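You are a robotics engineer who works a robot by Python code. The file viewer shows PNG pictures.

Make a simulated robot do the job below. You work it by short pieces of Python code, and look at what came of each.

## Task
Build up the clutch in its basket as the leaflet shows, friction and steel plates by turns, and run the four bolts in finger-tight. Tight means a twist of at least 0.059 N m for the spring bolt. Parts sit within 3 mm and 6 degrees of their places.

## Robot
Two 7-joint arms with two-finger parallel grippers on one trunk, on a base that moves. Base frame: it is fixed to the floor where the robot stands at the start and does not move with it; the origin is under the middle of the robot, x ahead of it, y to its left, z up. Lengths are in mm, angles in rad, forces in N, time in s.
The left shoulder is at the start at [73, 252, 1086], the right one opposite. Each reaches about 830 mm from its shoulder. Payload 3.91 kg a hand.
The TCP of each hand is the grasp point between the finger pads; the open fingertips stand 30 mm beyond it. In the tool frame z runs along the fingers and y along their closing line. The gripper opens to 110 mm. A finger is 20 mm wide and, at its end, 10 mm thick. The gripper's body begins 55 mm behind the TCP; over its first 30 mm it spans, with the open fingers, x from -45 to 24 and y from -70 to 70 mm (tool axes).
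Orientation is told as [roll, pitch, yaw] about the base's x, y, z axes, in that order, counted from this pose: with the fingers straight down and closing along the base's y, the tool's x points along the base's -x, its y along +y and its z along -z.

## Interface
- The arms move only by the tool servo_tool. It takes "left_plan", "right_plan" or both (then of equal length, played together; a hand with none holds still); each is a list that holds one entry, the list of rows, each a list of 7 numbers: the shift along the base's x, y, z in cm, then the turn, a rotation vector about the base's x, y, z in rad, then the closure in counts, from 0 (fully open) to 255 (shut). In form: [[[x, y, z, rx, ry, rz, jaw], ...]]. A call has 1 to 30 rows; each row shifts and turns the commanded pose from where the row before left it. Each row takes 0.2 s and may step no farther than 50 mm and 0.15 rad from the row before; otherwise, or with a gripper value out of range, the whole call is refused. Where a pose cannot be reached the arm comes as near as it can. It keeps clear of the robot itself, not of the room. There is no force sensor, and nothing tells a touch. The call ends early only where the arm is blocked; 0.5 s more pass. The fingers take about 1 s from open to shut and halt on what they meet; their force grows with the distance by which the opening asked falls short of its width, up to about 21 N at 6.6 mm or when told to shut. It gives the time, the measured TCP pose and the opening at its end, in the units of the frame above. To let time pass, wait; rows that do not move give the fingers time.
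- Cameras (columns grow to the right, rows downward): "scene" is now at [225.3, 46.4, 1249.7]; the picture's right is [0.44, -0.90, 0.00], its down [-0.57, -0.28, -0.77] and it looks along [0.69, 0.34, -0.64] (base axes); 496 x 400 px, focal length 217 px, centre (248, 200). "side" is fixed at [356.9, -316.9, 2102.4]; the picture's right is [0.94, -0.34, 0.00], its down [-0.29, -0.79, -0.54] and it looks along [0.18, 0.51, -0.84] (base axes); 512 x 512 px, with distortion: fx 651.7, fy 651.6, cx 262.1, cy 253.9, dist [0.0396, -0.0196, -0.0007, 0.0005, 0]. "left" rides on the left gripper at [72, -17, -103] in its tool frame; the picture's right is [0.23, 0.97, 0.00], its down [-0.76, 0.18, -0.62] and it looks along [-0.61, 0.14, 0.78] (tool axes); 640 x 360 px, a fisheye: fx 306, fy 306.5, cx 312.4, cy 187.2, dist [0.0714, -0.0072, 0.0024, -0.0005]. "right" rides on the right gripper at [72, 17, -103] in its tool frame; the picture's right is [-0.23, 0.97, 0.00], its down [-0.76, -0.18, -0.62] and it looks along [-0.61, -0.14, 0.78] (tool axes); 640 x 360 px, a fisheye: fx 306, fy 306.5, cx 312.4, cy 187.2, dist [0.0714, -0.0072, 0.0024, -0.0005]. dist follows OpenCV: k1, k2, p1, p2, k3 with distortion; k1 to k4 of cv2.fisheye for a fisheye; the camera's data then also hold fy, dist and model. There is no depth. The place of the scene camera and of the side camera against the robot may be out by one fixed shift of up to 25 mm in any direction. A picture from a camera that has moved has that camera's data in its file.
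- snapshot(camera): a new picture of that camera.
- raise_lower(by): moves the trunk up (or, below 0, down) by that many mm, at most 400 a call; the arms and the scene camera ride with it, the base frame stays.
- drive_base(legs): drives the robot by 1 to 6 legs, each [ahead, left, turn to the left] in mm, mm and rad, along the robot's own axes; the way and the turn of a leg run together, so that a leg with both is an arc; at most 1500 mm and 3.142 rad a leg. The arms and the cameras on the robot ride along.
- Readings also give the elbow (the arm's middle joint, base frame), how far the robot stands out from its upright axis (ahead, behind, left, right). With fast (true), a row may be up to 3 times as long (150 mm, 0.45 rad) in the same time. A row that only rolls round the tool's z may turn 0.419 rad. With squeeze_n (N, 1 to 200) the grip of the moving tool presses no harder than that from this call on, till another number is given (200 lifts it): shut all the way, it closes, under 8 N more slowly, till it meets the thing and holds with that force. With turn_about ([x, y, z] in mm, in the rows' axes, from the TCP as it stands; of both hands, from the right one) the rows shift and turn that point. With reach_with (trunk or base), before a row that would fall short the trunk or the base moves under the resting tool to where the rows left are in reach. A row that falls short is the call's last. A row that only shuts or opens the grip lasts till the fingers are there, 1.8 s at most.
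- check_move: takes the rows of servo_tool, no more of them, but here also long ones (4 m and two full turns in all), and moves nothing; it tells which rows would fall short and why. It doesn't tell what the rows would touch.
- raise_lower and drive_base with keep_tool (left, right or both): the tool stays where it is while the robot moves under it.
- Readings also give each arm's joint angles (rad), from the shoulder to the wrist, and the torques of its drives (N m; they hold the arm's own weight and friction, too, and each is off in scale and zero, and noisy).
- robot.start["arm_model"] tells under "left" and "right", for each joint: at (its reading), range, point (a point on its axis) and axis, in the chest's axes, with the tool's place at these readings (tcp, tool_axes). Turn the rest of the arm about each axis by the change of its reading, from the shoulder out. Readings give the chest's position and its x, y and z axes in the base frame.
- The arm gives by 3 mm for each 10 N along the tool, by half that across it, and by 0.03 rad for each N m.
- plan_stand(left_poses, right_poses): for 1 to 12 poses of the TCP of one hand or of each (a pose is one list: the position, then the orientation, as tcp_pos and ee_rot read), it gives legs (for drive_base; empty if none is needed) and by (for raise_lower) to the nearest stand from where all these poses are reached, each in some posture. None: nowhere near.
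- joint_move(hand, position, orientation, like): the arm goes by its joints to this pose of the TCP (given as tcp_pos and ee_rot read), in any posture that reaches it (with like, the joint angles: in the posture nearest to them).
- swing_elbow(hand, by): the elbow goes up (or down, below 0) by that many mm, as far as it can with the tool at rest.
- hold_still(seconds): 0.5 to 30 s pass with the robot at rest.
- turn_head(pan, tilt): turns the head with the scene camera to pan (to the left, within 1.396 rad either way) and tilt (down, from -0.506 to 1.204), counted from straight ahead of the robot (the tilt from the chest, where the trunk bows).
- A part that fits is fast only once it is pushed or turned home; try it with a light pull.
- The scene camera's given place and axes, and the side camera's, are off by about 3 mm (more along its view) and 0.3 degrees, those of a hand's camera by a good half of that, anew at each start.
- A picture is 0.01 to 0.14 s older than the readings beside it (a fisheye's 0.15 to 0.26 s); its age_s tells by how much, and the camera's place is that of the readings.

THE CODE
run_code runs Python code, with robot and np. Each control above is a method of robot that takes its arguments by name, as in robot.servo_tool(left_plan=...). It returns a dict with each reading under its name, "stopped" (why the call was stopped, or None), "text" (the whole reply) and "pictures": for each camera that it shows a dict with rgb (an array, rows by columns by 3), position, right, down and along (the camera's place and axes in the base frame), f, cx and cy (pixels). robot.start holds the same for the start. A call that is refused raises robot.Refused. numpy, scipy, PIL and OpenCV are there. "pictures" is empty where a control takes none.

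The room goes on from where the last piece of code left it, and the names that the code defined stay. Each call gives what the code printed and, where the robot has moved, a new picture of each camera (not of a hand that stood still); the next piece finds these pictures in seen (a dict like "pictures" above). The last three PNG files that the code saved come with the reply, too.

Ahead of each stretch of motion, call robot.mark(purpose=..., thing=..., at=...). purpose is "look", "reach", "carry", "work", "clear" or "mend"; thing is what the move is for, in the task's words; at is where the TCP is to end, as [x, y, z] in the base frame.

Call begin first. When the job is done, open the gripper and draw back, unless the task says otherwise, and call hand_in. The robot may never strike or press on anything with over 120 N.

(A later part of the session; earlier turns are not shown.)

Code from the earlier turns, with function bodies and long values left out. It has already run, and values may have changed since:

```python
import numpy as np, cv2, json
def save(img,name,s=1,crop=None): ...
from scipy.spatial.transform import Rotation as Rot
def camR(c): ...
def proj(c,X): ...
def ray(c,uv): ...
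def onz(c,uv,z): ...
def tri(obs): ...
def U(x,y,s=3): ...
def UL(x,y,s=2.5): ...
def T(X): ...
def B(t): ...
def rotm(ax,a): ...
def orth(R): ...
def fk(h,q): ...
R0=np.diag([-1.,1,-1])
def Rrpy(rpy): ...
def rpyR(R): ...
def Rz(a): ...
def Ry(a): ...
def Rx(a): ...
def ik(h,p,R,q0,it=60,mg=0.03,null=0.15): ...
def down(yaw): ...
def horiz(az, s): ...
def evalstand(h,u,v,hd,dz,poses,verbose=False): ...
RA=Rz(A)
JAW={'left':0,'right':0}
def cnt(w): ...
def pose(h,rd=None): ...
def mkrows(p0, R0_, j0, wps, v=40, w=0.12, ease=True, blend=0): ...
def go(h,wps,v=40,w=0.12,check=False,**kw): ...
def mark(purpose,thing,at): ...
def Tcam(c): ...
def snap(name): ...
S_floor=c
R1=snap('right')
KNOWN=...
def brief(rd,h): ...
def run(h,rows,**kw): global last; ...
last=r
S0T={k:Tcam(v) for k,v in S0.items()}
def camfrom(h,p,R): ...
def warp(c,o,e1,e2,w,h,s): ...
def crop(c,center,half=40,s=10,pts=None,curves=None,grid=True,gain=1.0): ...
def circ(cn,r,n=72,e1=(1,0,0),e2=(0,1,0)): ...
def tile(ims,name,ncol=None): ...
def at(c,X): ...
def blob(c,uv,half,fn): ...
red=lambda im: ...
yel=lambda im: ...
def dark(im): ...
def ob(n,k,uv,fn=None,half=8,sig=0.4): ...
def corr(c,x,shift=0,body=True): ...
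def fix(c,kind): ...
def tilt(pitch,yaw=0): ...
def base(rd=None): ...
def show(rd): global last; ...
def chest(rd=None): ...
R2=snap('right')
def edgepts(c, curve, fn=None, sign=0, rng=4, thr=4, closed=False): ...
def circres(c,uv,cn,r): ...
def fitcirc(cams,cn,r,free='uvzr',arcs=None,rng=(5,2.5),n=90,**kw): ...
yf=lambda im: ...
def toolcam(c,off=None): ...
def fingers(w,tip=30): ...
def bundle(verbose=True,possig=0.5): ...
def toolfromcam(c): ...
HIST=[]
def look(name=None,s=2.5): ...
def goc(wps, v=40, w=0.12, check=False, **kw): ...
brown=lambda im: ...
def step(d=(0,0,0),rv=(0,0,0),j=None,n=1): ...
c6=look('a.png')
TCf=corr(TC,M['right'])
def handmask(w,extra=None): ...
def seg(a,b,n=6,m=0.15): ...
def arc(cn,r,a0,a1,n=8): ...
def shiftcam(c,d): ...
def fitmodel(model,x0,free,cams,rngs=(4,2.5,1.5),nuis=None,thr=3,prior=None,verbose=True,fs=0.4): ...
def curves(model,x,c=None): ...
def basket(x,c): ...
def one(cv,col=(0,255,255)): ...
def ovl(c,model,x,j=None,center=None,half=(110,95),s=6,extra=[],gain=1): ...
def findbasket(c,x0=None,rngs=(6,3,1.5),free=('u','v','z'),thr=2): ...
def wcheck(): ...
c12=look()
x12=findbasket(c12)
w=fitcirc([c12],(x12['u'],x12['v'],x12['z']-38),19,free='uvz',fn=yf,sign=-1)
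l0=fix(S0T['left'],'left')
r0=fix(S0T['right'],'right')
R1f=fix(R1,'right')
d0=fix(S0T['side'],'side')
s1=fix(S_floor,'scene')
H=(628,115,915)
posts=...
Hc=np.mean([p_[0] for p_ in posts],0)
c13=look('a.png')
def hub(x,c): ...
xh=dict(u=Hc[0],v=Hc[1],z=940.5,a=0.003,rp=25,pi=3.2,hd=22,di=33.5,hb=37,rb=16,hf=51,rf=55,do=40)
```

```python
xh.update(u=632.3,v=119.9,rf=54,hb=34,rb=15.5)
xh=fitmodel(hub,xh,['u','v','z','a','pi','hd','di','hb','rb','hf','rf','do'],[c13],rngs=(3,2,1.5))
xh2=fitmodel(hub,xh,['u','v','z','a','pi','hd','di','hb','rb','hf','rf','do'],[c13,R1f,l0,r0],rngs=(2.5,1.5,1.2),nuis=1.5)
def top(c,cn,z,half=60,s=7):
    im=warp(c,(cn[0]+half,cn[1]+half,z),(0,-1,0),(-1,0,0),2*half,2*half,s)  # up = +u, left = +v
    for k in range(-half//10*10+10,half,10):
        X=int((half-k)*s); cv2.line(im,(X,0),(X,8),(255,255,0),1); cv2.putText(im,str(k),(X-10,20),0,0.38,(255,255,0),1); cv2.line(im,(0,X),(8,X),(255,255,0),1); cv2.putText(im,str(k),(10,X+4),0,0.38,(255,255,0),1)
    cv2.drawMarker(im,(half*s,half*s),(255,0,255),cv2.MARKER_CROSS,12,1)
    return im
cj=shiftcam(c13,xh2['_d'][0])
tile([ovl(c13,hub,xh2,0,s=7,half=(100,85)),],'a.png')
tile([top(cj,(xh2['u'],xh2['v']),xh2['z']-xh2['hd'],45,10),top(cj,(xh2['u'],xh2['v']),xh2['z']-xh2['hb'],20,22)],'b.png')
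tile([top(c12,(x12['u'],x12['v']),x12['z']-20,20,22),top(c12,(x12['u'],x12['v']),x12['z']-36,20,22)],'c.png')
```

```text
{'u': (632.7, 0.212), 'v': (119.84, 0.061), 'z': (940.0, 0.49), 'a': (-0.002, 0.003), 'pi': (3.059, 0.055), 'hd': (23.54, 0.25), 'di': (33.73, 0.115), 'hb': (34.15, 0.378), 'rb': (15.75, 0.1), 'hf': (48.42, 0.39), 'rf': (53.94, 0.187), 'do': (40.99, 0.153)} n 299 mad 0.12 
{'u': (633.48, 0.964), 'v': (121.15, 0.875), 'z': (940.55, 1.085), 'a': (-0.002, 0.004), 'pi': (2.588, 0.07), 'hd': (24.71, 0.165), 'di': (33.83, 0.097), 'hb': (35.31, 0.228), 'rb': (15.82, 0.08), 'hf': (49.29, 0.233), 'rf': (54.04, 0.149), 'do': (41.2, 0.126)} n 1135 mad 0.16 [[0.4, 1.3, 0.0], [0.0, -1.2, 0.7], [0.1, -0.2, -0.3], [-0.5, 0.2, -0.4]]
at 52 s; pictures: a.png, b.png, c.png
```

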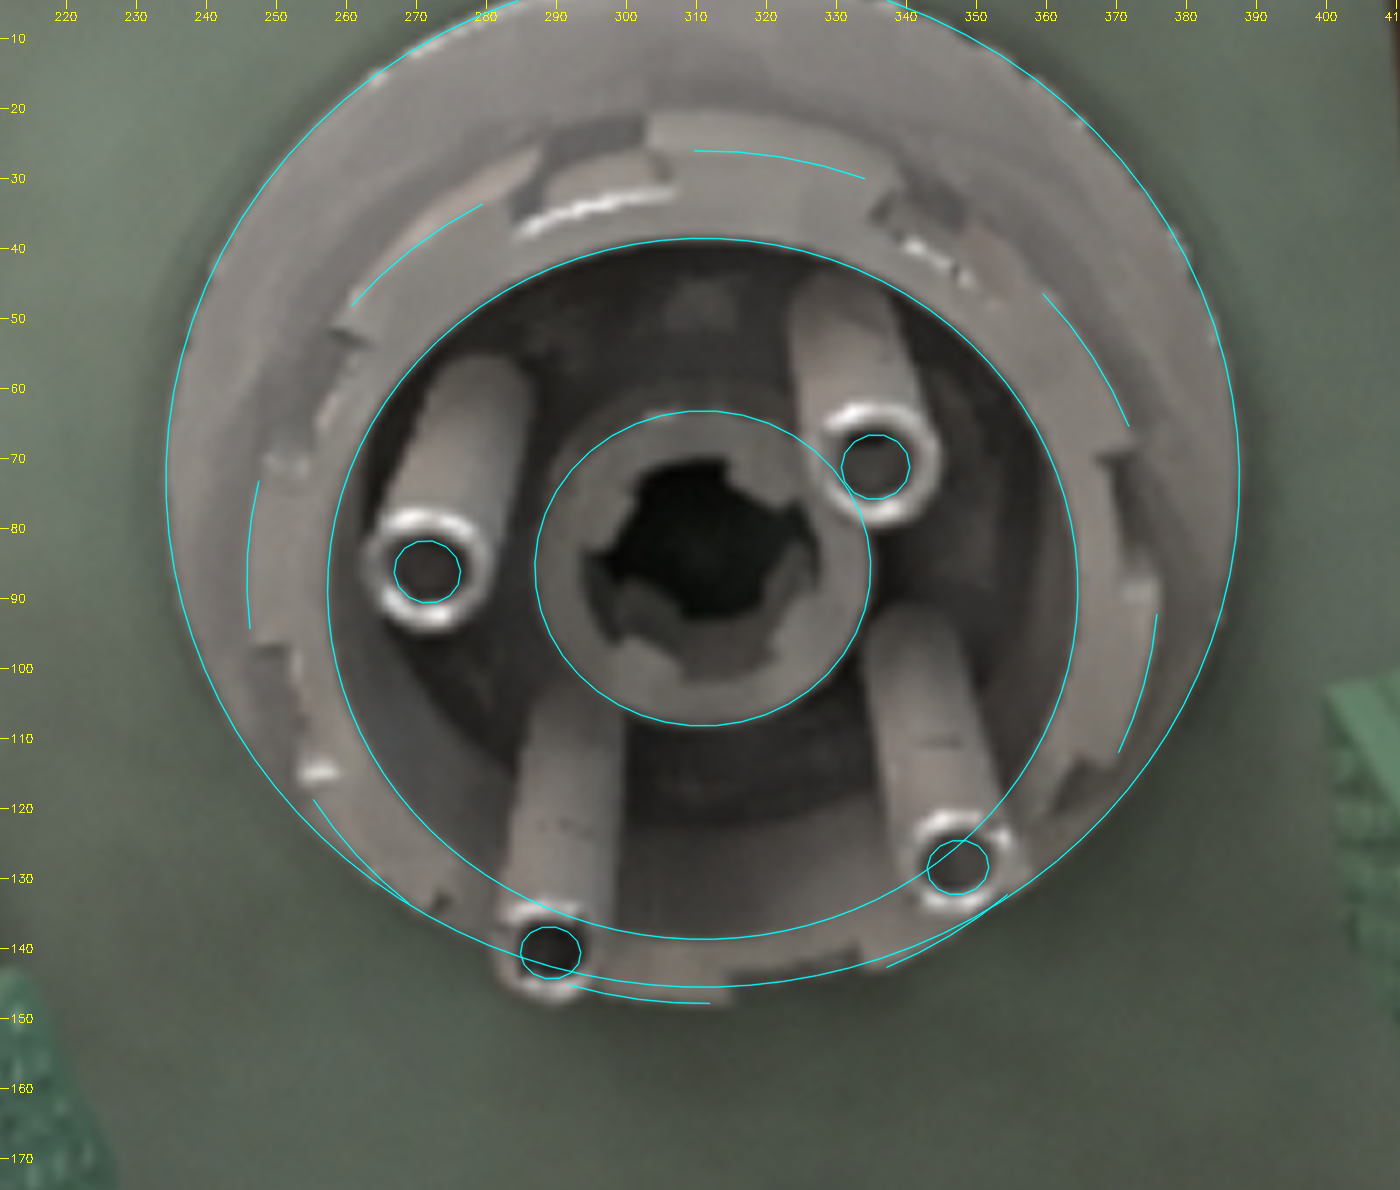

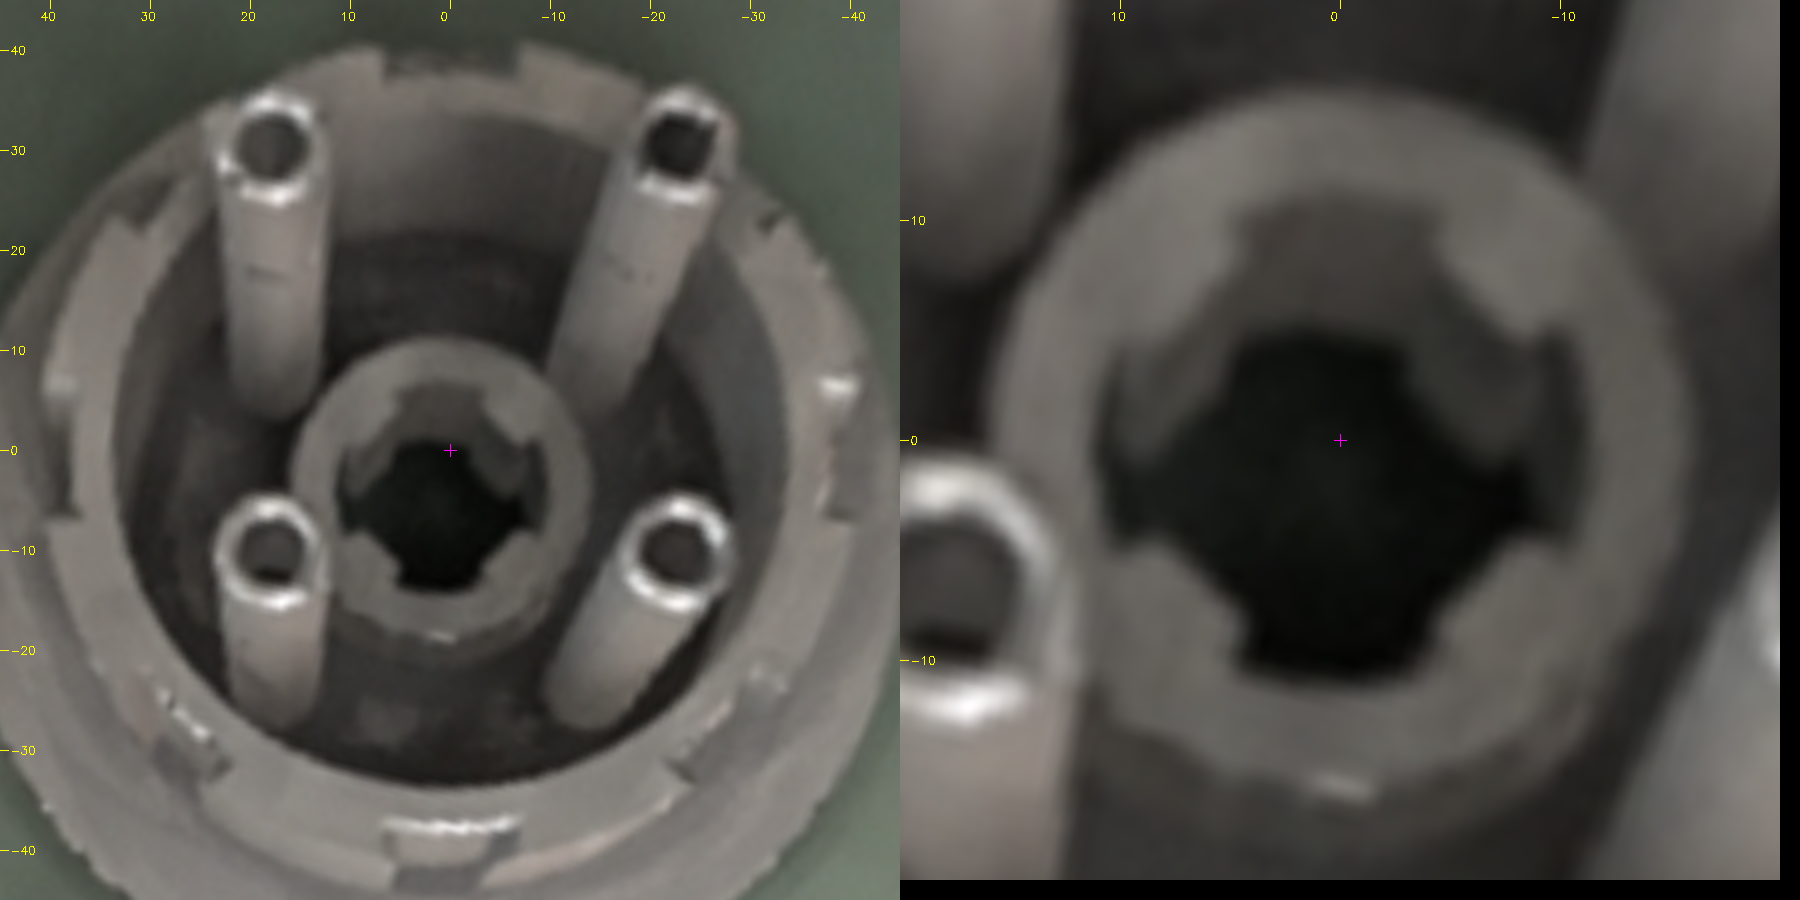

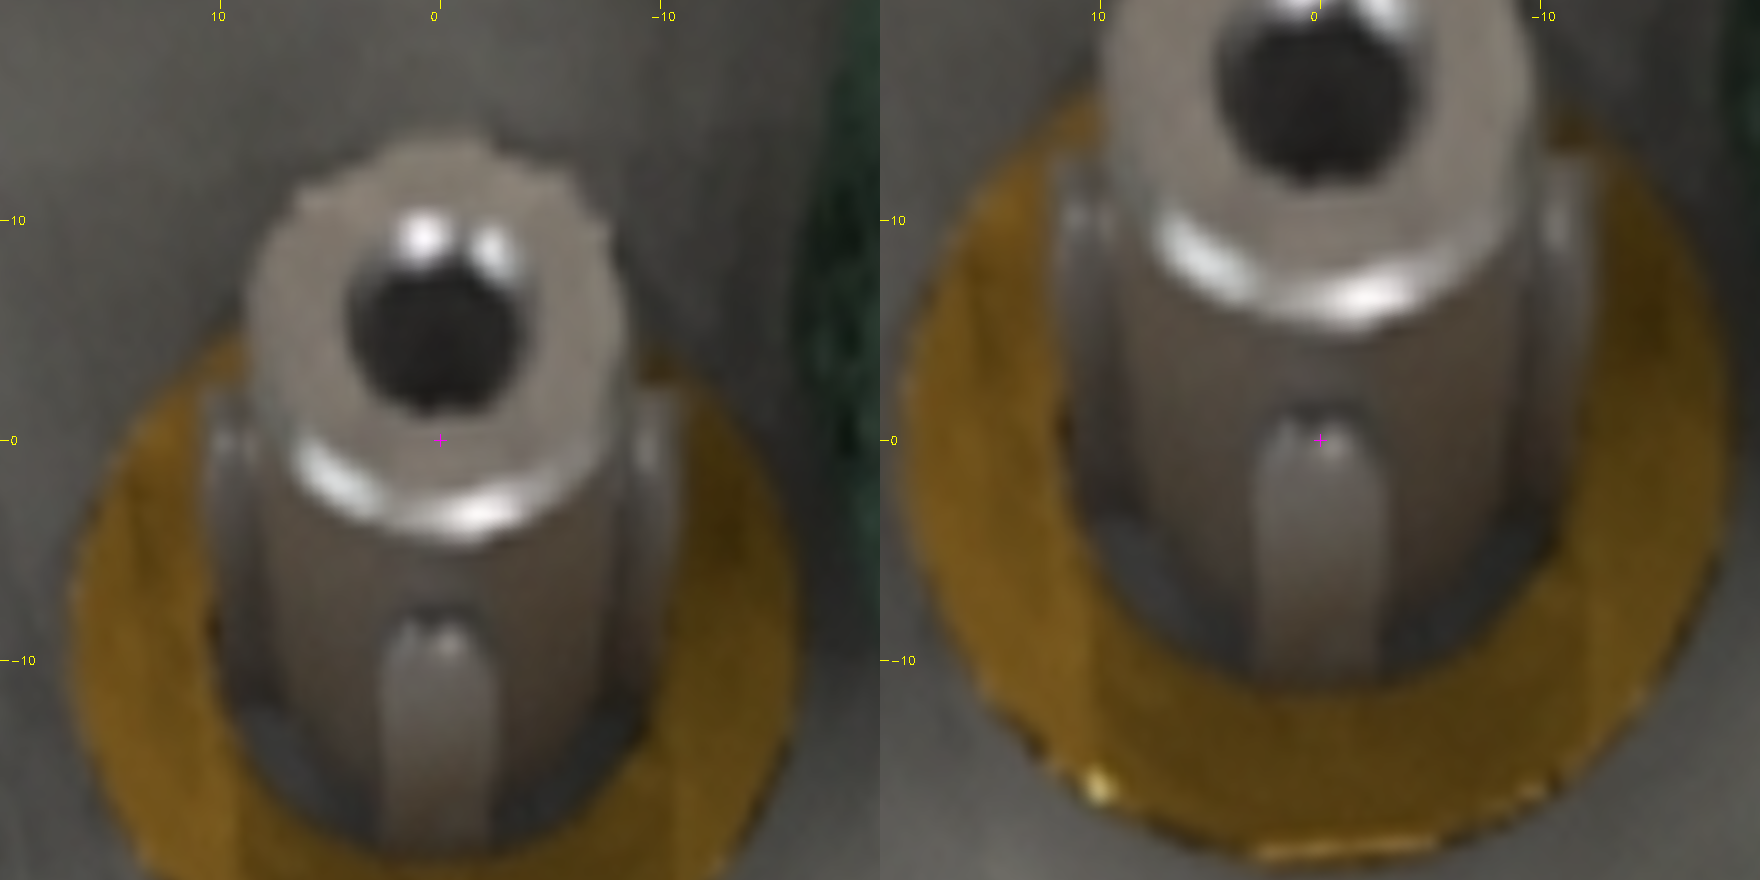

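```python
def onx(uv,x):
    d=ray(TCf,uv); t=(x-TCf['position'][0])/d[:,0]; return TCf['position']+d*t[:,None]
print(onx([(367.5,108.3),(381,105.6),(387,107),(392,115),(400,132),(412.5,132.5),(425,159),(430,167),(448,202)],9.4)-[0,31,0])
print(onx([(241.3,135.7),(229,137.5),(223,143),(213,169),(200,175),(190,195),(171,243)],9.4)+[0,31,0])
im=warp(dict(TCf,rgb=R2['rgb']),(9.4,-70,-60),(0,1,0),(0,0,1),140,100,10)
for k in range(-70,70,10): cv2.line(im,((k+70)*10,0),((k+70)*10,1000),(255,255,0),1); cv2.putText(im,str(k),((k+70)*10+2,12),0,0.4,(255,255,0),1)
for k in range(-60,40,10): cv2.line(im,(0,(k+60)*10),(1400,(k+60)*10),(255,255,0),1); cv2.putText(im,str(k),(2,(k+60)*10+12),0,0.4,(255,255,0),1)
save(im,'a.png')
```

```text
[[  9.4    0.54  29.72]
 [  9.4    7.07  29.88]
 [  9.4    9.4   27.21]
 [  9.4    9.8   18.37]
 [  9.4    9.6    2.76]
 [  9.4   14.17   0.68]
 [  9.4   13.55 -17.95]
 [  9.4   13.82 -22.82]
 [  9.4   13.92 -40.34]]
[[  9.4   -0.37  29.63]
 [  9.4   -7.47  31.01]
 [  9.4   -9.67  26.46]
 [  9.4   -8.66   3.72]
 [  9.4  -14.42   1.18]
 [  9.4  -14.78 -12.28]
 [  9.4  -13.77 -38.12]]
at 52 s; pictures: a.png
```

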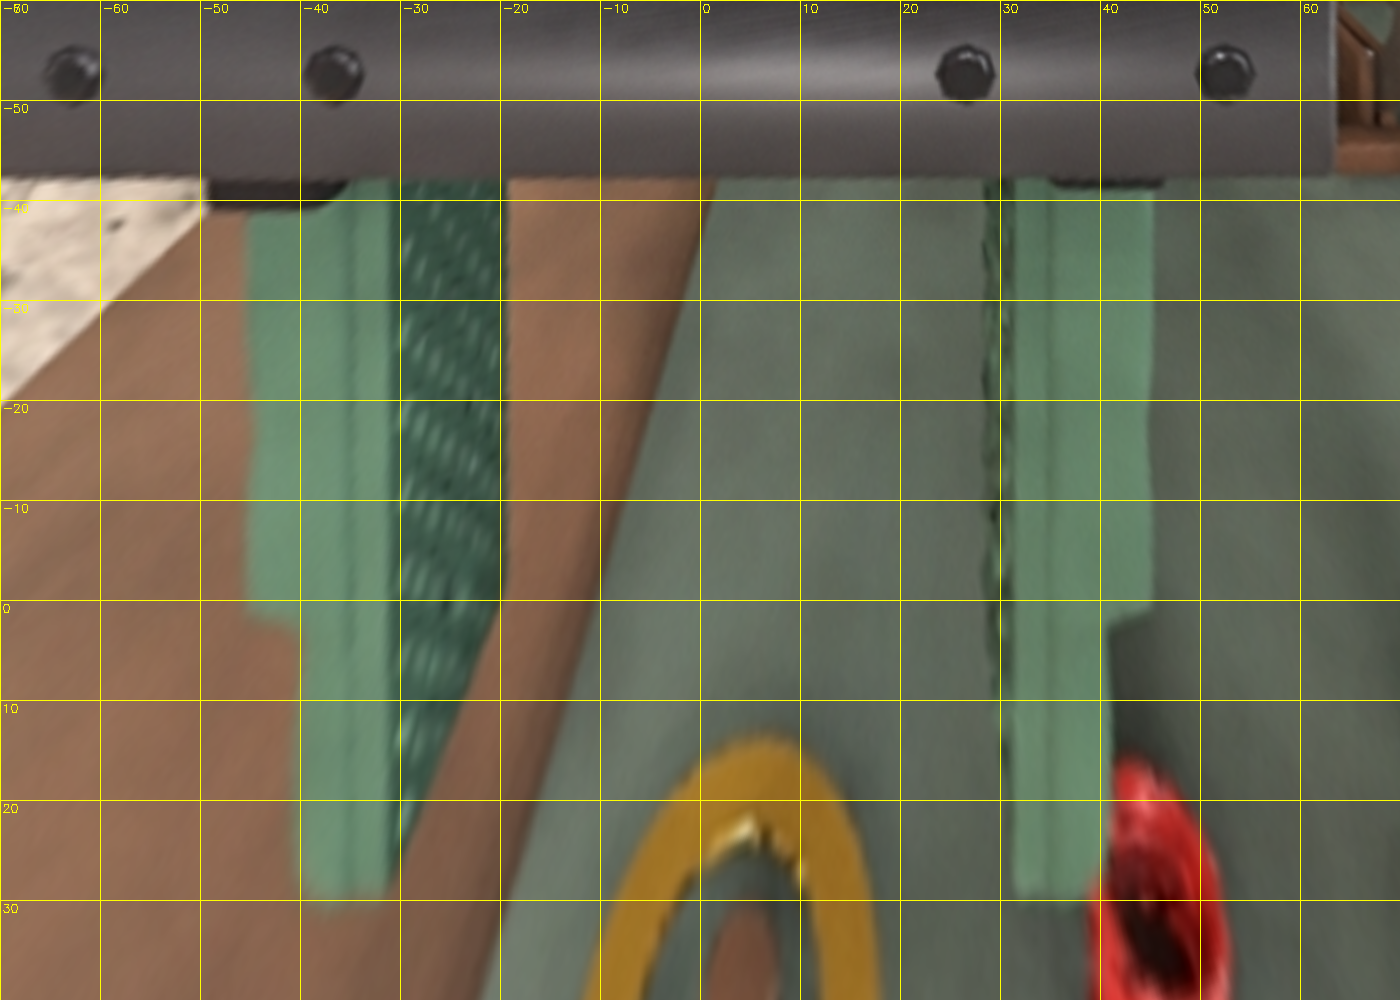

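```python
CMD=[c13['tp'].copy(),c13['tR'].copy()]
def run(h,rows,**kw):
    global last
    for i in range(0,len(rows),30):
        rd=robot.servo_tool(**{h+'_plan':[rows[i:i+30]]},**kw); last=rd; JAW[h]=rows[min(i+29,len(rows)-1)][6]
        bad=rd['stopped'] or any(k not in KNOWN for k in rd)
        if h=='right':
            for r_ in rows[i:i+30]:
                CMD[0]=CMD[0]+RA.T@np.array(r_[:3])*10; CMD[1]=Rot.from_rotvec(RA.T@np.array(r_[3:6])).as_matrix()@CMD[1]
            if bad: CMD[0],CMD[1]=pose('right'); print('!!!!',rd['text'][-400:])
        if bad: break
    brief(last,h); return last
def look(name=None,s=2.5,free=True,extra=None):
    c=snap('right'); cf=fix(c,'right'); p,R=toolfromcam(c); cf['tp']=p; cf['tR']=R; cf['raw']=c; cf['open']=last['right_opening']
    HIST.append(cf); cf['mask']=handmask(cf['open'],extra)
    dr=Rot.from_matrix(R@CMD[1].T).as_rotvec(); dp=p-CMD[0]
    print('look',len(HIST)-1,'tcp',p.round(2),np.round(rpyR(R),4).tolist(),'meas-cmd',dp.round(2),np.round(dr,4).tolist())
    if free and (len(HIST)<2 or np.abs(HIST[-2]['tp']-p).max()>1e-6):
        CMD[0]=CMD[0]+0.25*dp; CMD[1]=Rot.from_rotvec(0.2*dr).as_matrix()@CMD[1]
    if name: save(c['rgb'],name,s)
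    return cf
def rowsto(wps,v=40,w=0.12,**k): return mkrows(CMD[0],CMD[1],JAW['right'],wps,v,w,**k)[0]
def goto(wps,v=40,w=0.12,check=False,tail=[],**kw):
    rows=rowsto(wps,v,w)+tail
    if check:
        print(len(rows),robot.check_move(right_plan=[rows[:30]])['text']); return
    return run('right',rows,**kw)
def handmask(w,extra=None):
    m=np.zeros((360,640),np.uint8)
    cv2.fillPoly(m,[np.array([(0,360),(60,360),(78,315),(100,255),(160,247),(300,231),(440,206),(512,192),(550,215),(552,262),(600,360)],np.int32)],1)
    for s in(1,-1):
        y=s*w/2
        for zs,th in (((30.3,1),10),((2,-42),14.5),((-38,-58),19)):
            pts=np.array([[x,y+s*t,z] for x in(-10,10) for t in(0,th) for z in zs],float)
            cv2.fillConvexPoly(m,cv2.convexHull(proj(TCf,pts).round().astype(np.int32)),1)
    for e in extra or []: cv2.fillConvexPoly(m,cv2.convexHull(np.array(e).round().astype(np.int32)),1)
    return cv2.dilate(m,np.ones((5,5),np.uint8))
HB={k:xh2[k] for k in xh2 if k[0]!='_'}; HB['pi']=3.0
xh=fitmodel(hub,dict(HB,u=632.9,v=119.8),['u','v','z','a'],[c13],rngs=(2,1.5))
tg=np.array([xh['u'],xh['v'],xh['z']-HB['hd']-15+30])
goto([(tg+[0,0,25],down(0),None,30),(tg,None,None,15)])
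c14=look(); x14=fitmodel(hub,dict(xh),['u','v','z','a'],[c14],rngs=(6,3,1.5))
print('hub in tool',c14['tR'].T@(np.array([x14['u'],x14['v'],x14['z']-HB['hd']])-c14['tp']))
tile([ovl(c14,hub,x14,s=5,half=(150,110))],'a.png')
```

```text
{'u': (632.86, 0.065), 'v': (119.79, 0.041), 'z': (940.37, 0.154), 'a': (-0.005, 0.004)} n 298 mad 0.21 
right t 53.9 T [629.3 120.2 930.2] rpy [0.002, 0.002, 0.001] open 93.4 q [ 1.61  1.61 -1.79  2.12  1.36 -1.23  1.07] elb [ 468. -117. 1231.] stop None {}
look 13 tcp [629.28 121.16 931.  ] [0.0001, -0.0001, 0.0056] meas-cmd [-3.58  1.37  0.34] [0.0001, -0.0001, 0.0056]
{'u': (633.03, 0.052), 'v': (122.21, 0.036), 'z': (941.12, 0.095), 'a': (-0.004, 0.004)} n 229 mad 0.21 
hub in tool [-3.75  1.03 14.59]
at 54 s; pictures: scene, right, side, a.png
```

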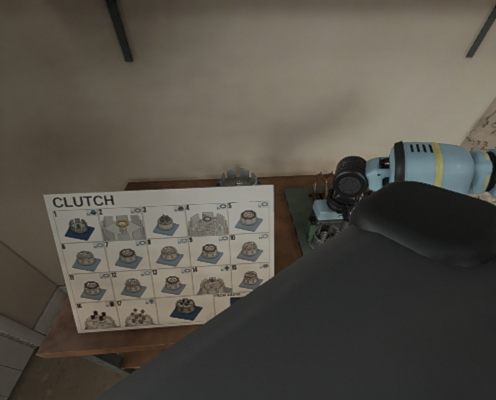

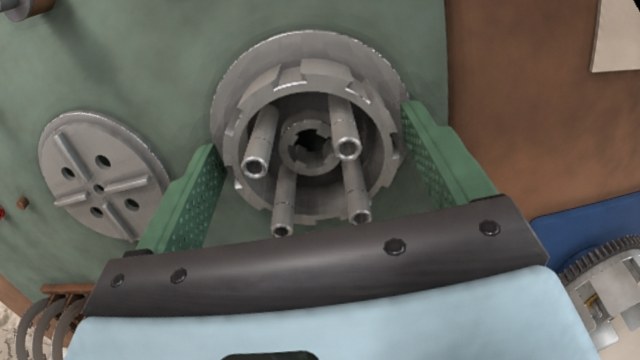

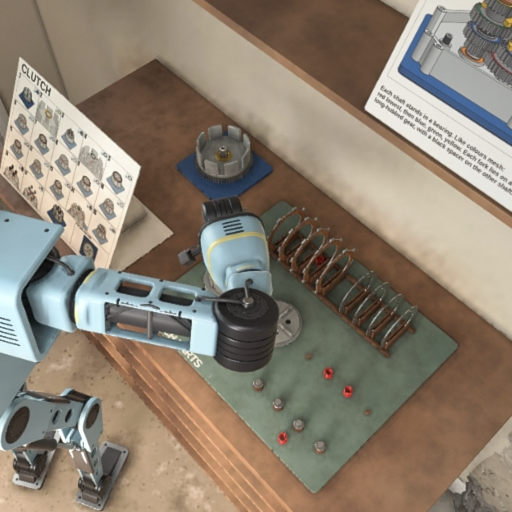

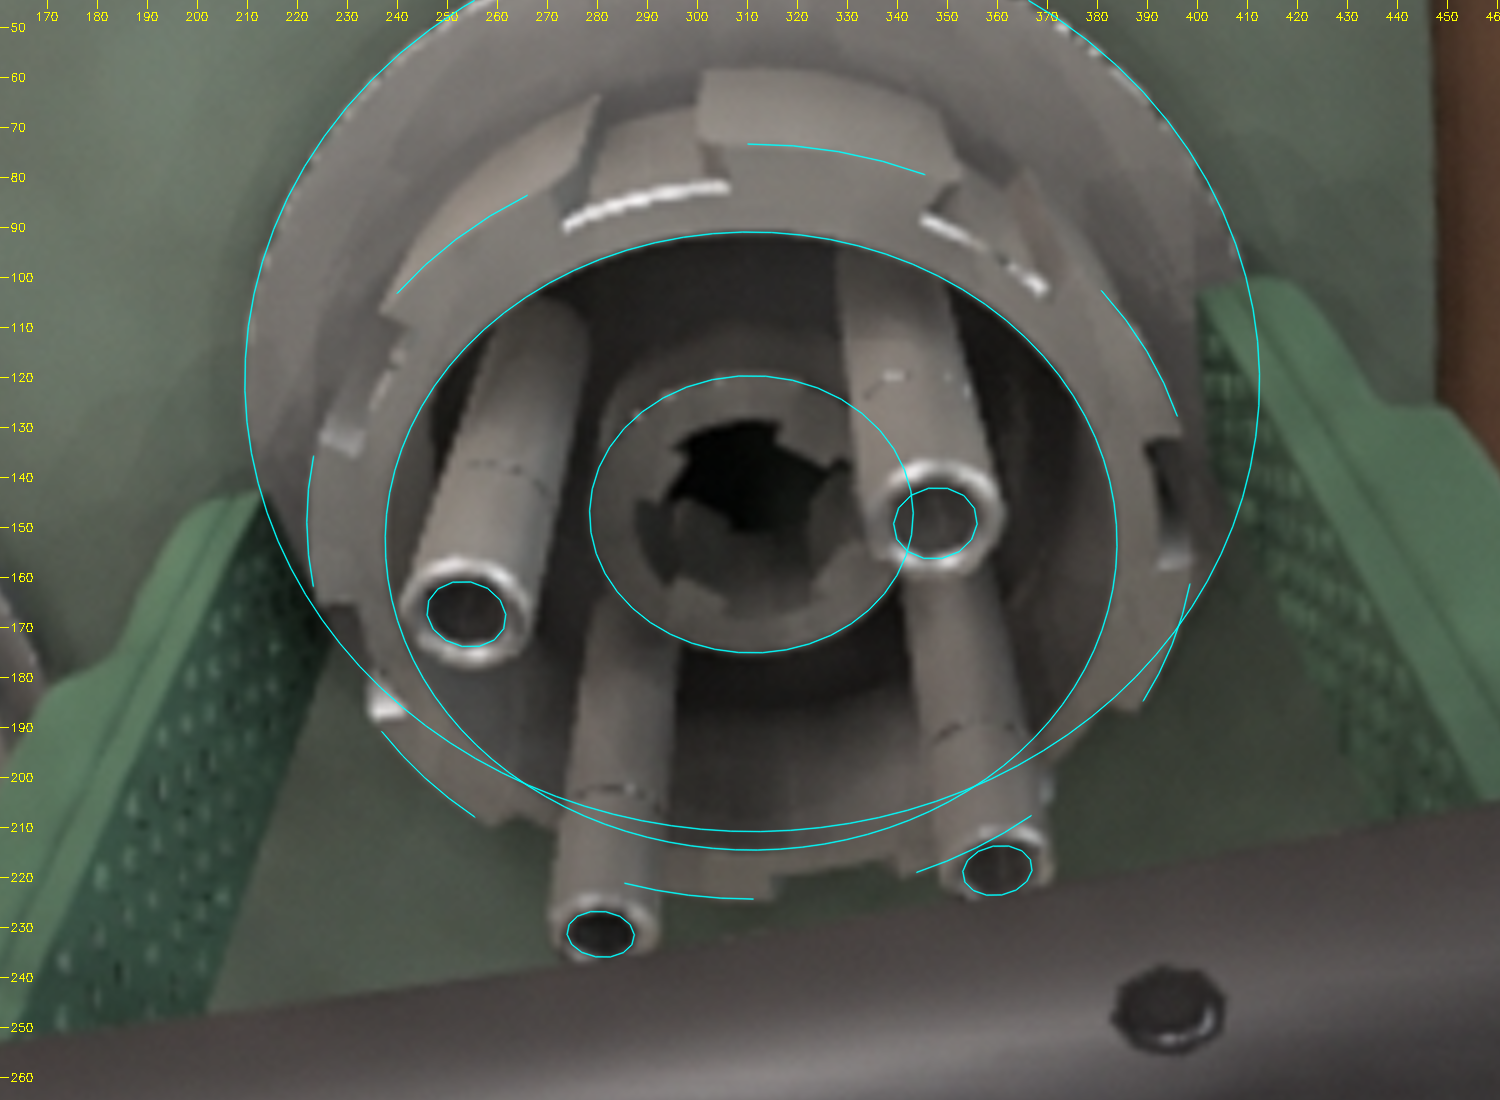

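```python
run('right',step((3.5,1.0,0),(0,0,-0.005),j=cnt(88))+step()+step(j=255))
c15=look(free=False)
def intool(c):
    # camera in a frame tied to the tool, with z up when the fingers point down (u=-x, v=y, z=-z)
    o=dict(TCf); 
    for k in('position','right','down','along'): o[k]=R0@TCf[k]
    o['rgb']=c['rgb']; o['mask']=c.get('mask'); return o
ht=fitmodel(hub,dict(HB,u=0,v=0,z=-14.6+HB['hd'],a=0,tx=0,ty=0),['u','v','z','a'],[intool(c15)],rngs=(5,3,1.5))
ht=fitmodel(hub,ht,['u','v','z','a','tx','ty'],[intool(c15)],rngs=(2,1.5))
tile([ovl(intool(c15),hub,ht,s=5,half=(150,110))],'a.png')
```

```text
right t 55.5 T [635.4 121.2 929.3] rpy [0.0, 0.001, -0.006] open 81.2 q [ 1.61  1.59 -1.79  2.1   1.36 -1.23  1.08] elb [ 471. -114. 1227.] stop None {}
look 14 tcp [634.49 122.26 929.42] [-0.0001, 0.0011, -0.0047] meas-cmd [-0.97  1.13 -1.32] [-0.0001, 0.0011, -0.0008]
{'u': (-0.702, 0.05), 'v': (-0.201, 0.037), 'z': (11.56, 0.095), 'a': (0.005, 0.003)} n 216 mad 0.21 
{'u': (-0.752, 0.066), 'v': (-0.156, 0.061), 'z': (11.54, 0.095), 'a': (0.003, 0.003), 'tx': (-0.002, 0.002), 'ty': (-0.003, 0.002)} n 219 mad 0.21
at 56 s; pictures: scene, right, side, a.png
```

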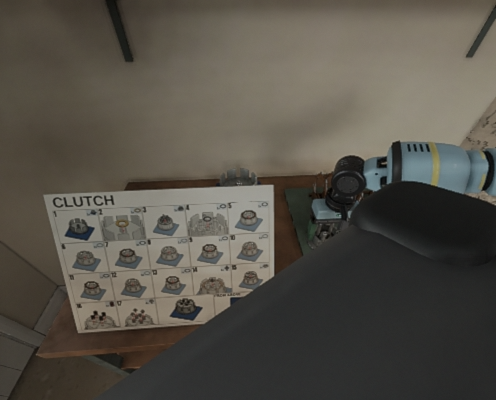

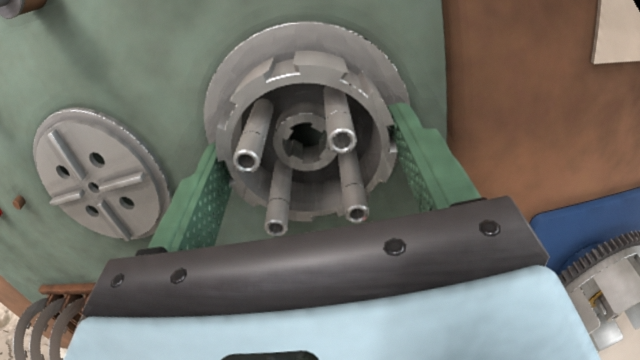

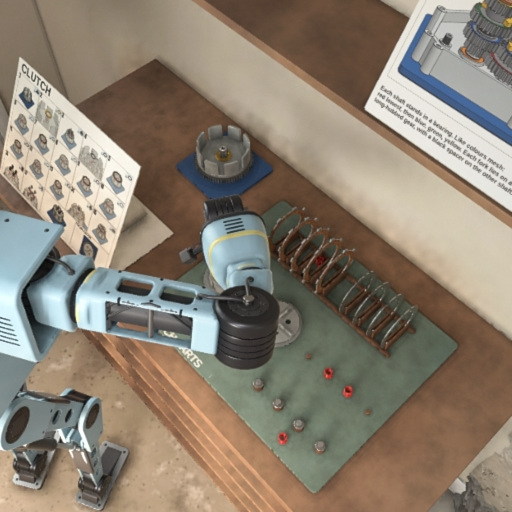

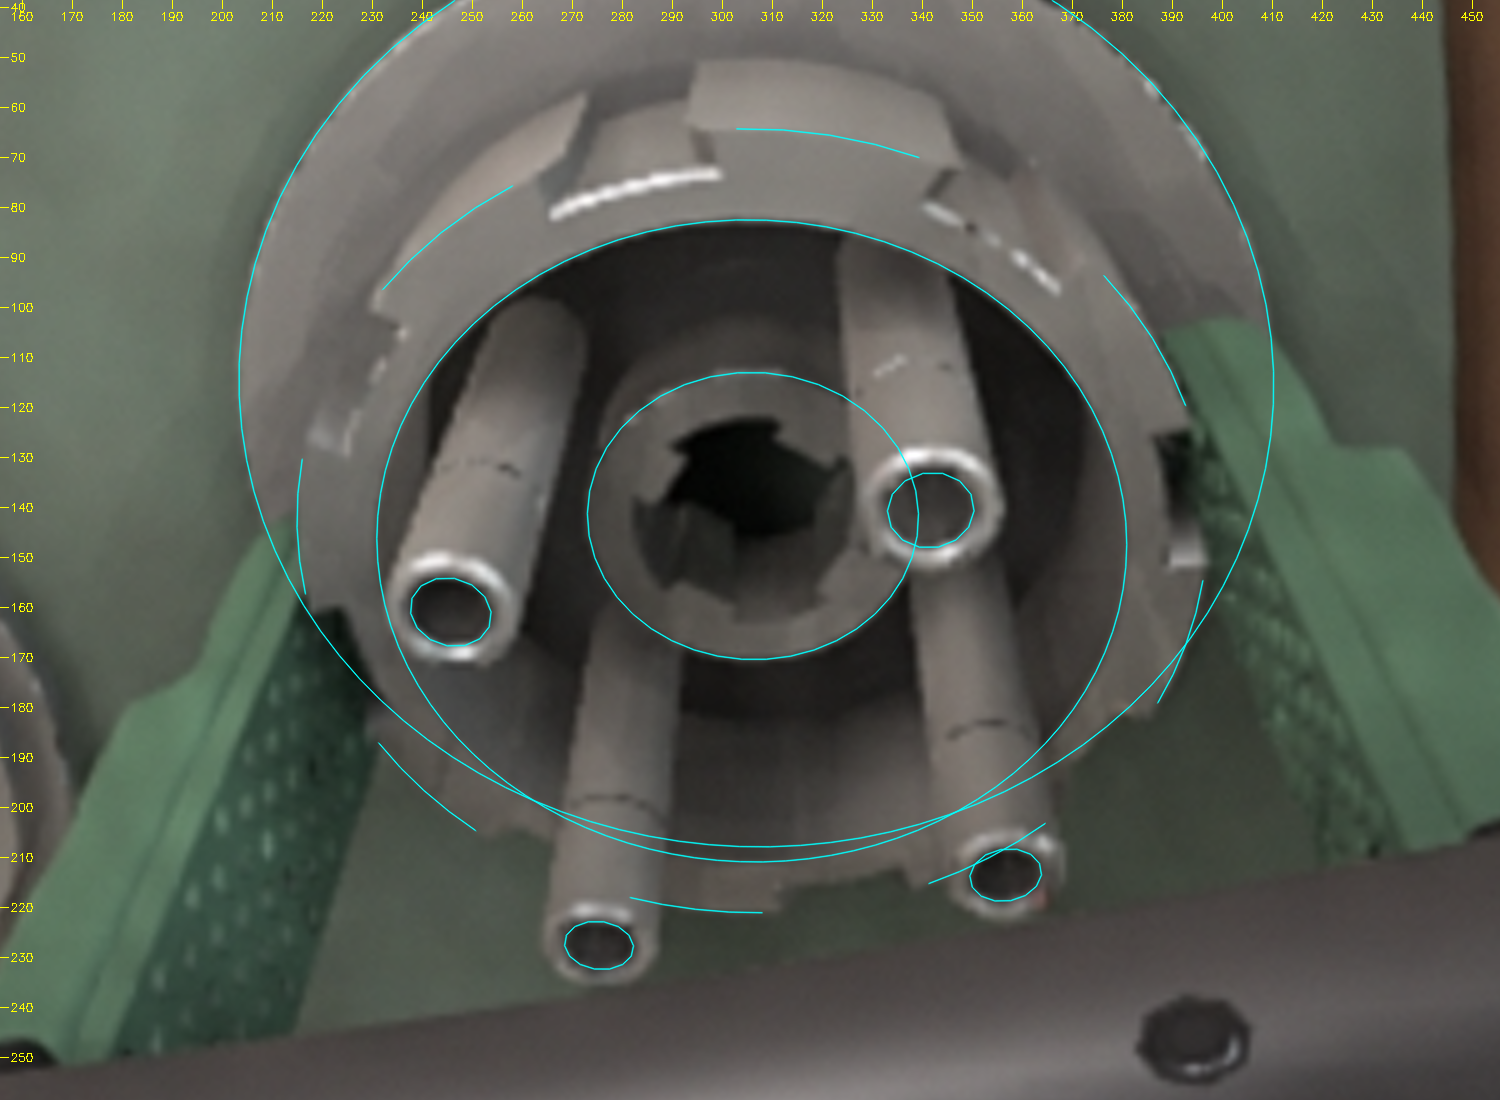

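```python
mark('carry','hub',(836,363,972))
p=CMD[0]
R=down(-0.017)
goto([(p+[0,0,45],down(0),None,22),((715,190,1050),None),((820,342,1035),R),((836.7,363.6,1014),R,None,15)],tail=step())
def hubmask(c):
    t=intool(c); return [proj(t,np.vstack([circ((ht['u'],ht['v'],ht['z']-HB['hf']),55),circ((ht['u'],ht['v'],ht['z']-HB['hd']),42)]))]
def hubcheck(free=True):
    global ht
    c=look(free=free); ht=fitmodel(hub,ht,['u','v','z','a','tx','ty'],[intool(c)],rngs=(3,1.5))
    c['mask']=handmask(c['open'],hubmask(c)); x=findbasket(c,free=('u','v','z','a'))
    Rw=c['tR']@R0; hb=c['tp']+Rw@(np.array([ht['u'],ht['v'],ht['z']])+Ry(ht['ty'])@Rx(ht['tx'])@[0,0,-52])
    print('hub bottom - rim',(hb-[x['u'],x['v'],x['z']]).round(2),'yaw',round(rpyR(c['tR'])[2]+ht['a']-x['a'],3))
    tile([ovl(c,basket,x,half=(170,115),s=5,center=(310,120))],'a.png'); return c,x
c16,x16=hubcheck()
```

```text
right t 58.8 T [ 837.   364.8 1014.7] rpy [-0.003, 0.003, -0.018] open 81.2 q [ 1.77  0.66 -1.67  1.01  1.62 -1.48  0.9 ] elb [ 621.  145. 1232.] stop None {}
look 15 tcp [ 836.08  364.02 1013.58] [-0.0039, 0.0039, -0.0149] meas-cmd [-0.62  0.42 -0.42] [-0.0038, 0.004, 0.0021]
{'u': (-0.809, 0.066), 'v': (-0.205, 0.06), 'z': (11.69, 0.091), 'a': (0.004, 0.003), 'tx': (0.0, 0.002), 'ty': (-0.001, 0.002)} n 231 mad 0.21 
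{'u': (836.08, 0.056), 'v': (362.45, 0.071), 'z': (966.99, 0.276), 'a': (-0.02, 0.002)} n 77 mad 0.13 
hub bottom - rim [-0.89  1.25  6.29] yaw 0.01
at 59 s; pictures: scene, right, side, a.png
```

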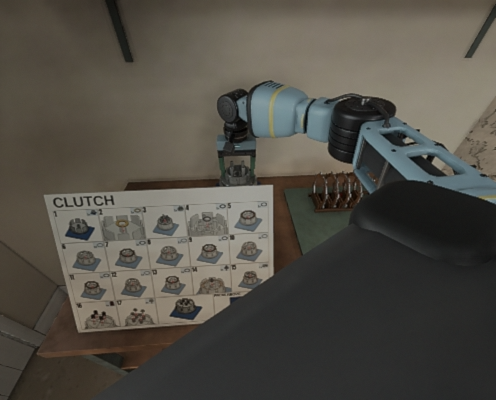

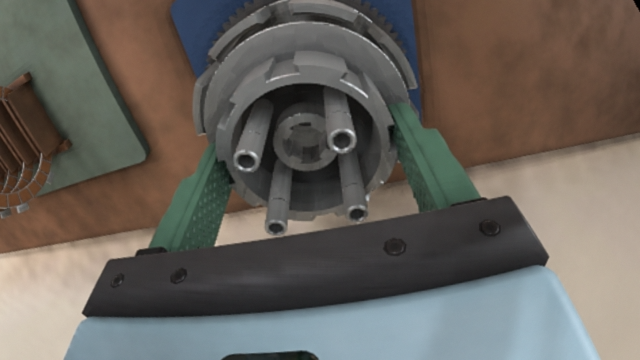

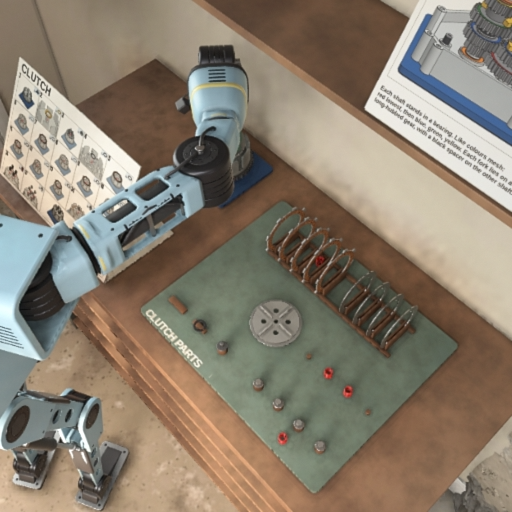

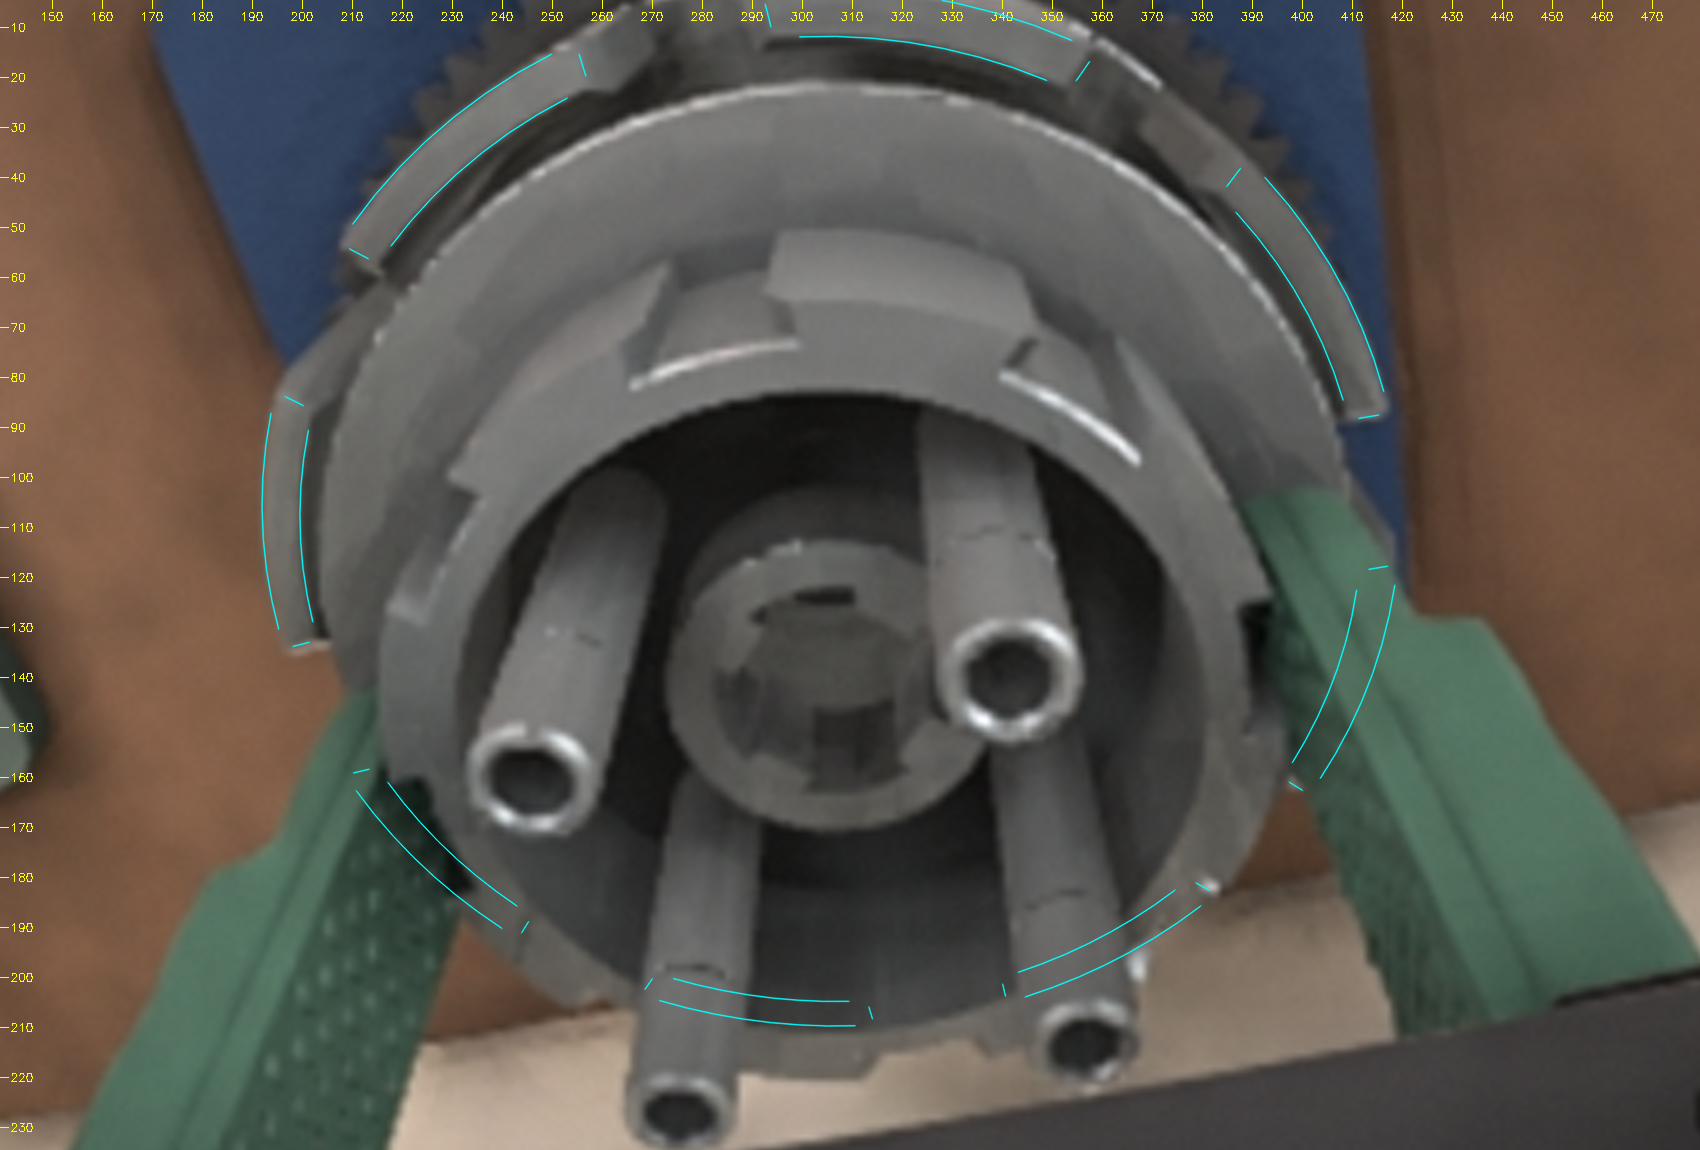

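```python
run('right',step((0.9,-1.25,-8),(0.003,-0.003,-0.005))+step((0,0,-8.5))+step())
c17,x17=hubcheck()
```

```text
right t 59.7 T [837.1 362.7 997.3] rpy [-0.003, 0.005, -0.026] open 81.2 q [ 1.74  0.66 -1.67  1.    1.61 -1.45  0.9 ] elb [ 617.  150. 1222.] stop None {}
look 16 tcp [837.07 362.4  996.38] [-0.0022, 0.005, -0.0246] meas-cmd [-0.38 -0.05 -1.02] [-0.0044, 0.0073, -0.003]
{'u': (-0.773, 0.068), 'v': (-0.176, 0.06), 'z': (11.61, 0.099), 'a': (0.004, 0.003), 'tx': (-0.001, 0.002), 'ty': (-0.002, 0.002)} n 214 mad 0.2 
{'u': (836.44, 0.047), 'v': (362.73, 0.051), 'z': (966.73, 0.12), 'a': (-0.017, 0.001)} n 121 mad 0.14 
hub bottom - rim [ -0.23  -0.65 -10.74] yaw -0.003
at 60 s; pictures: scene, right, side, a.png
```

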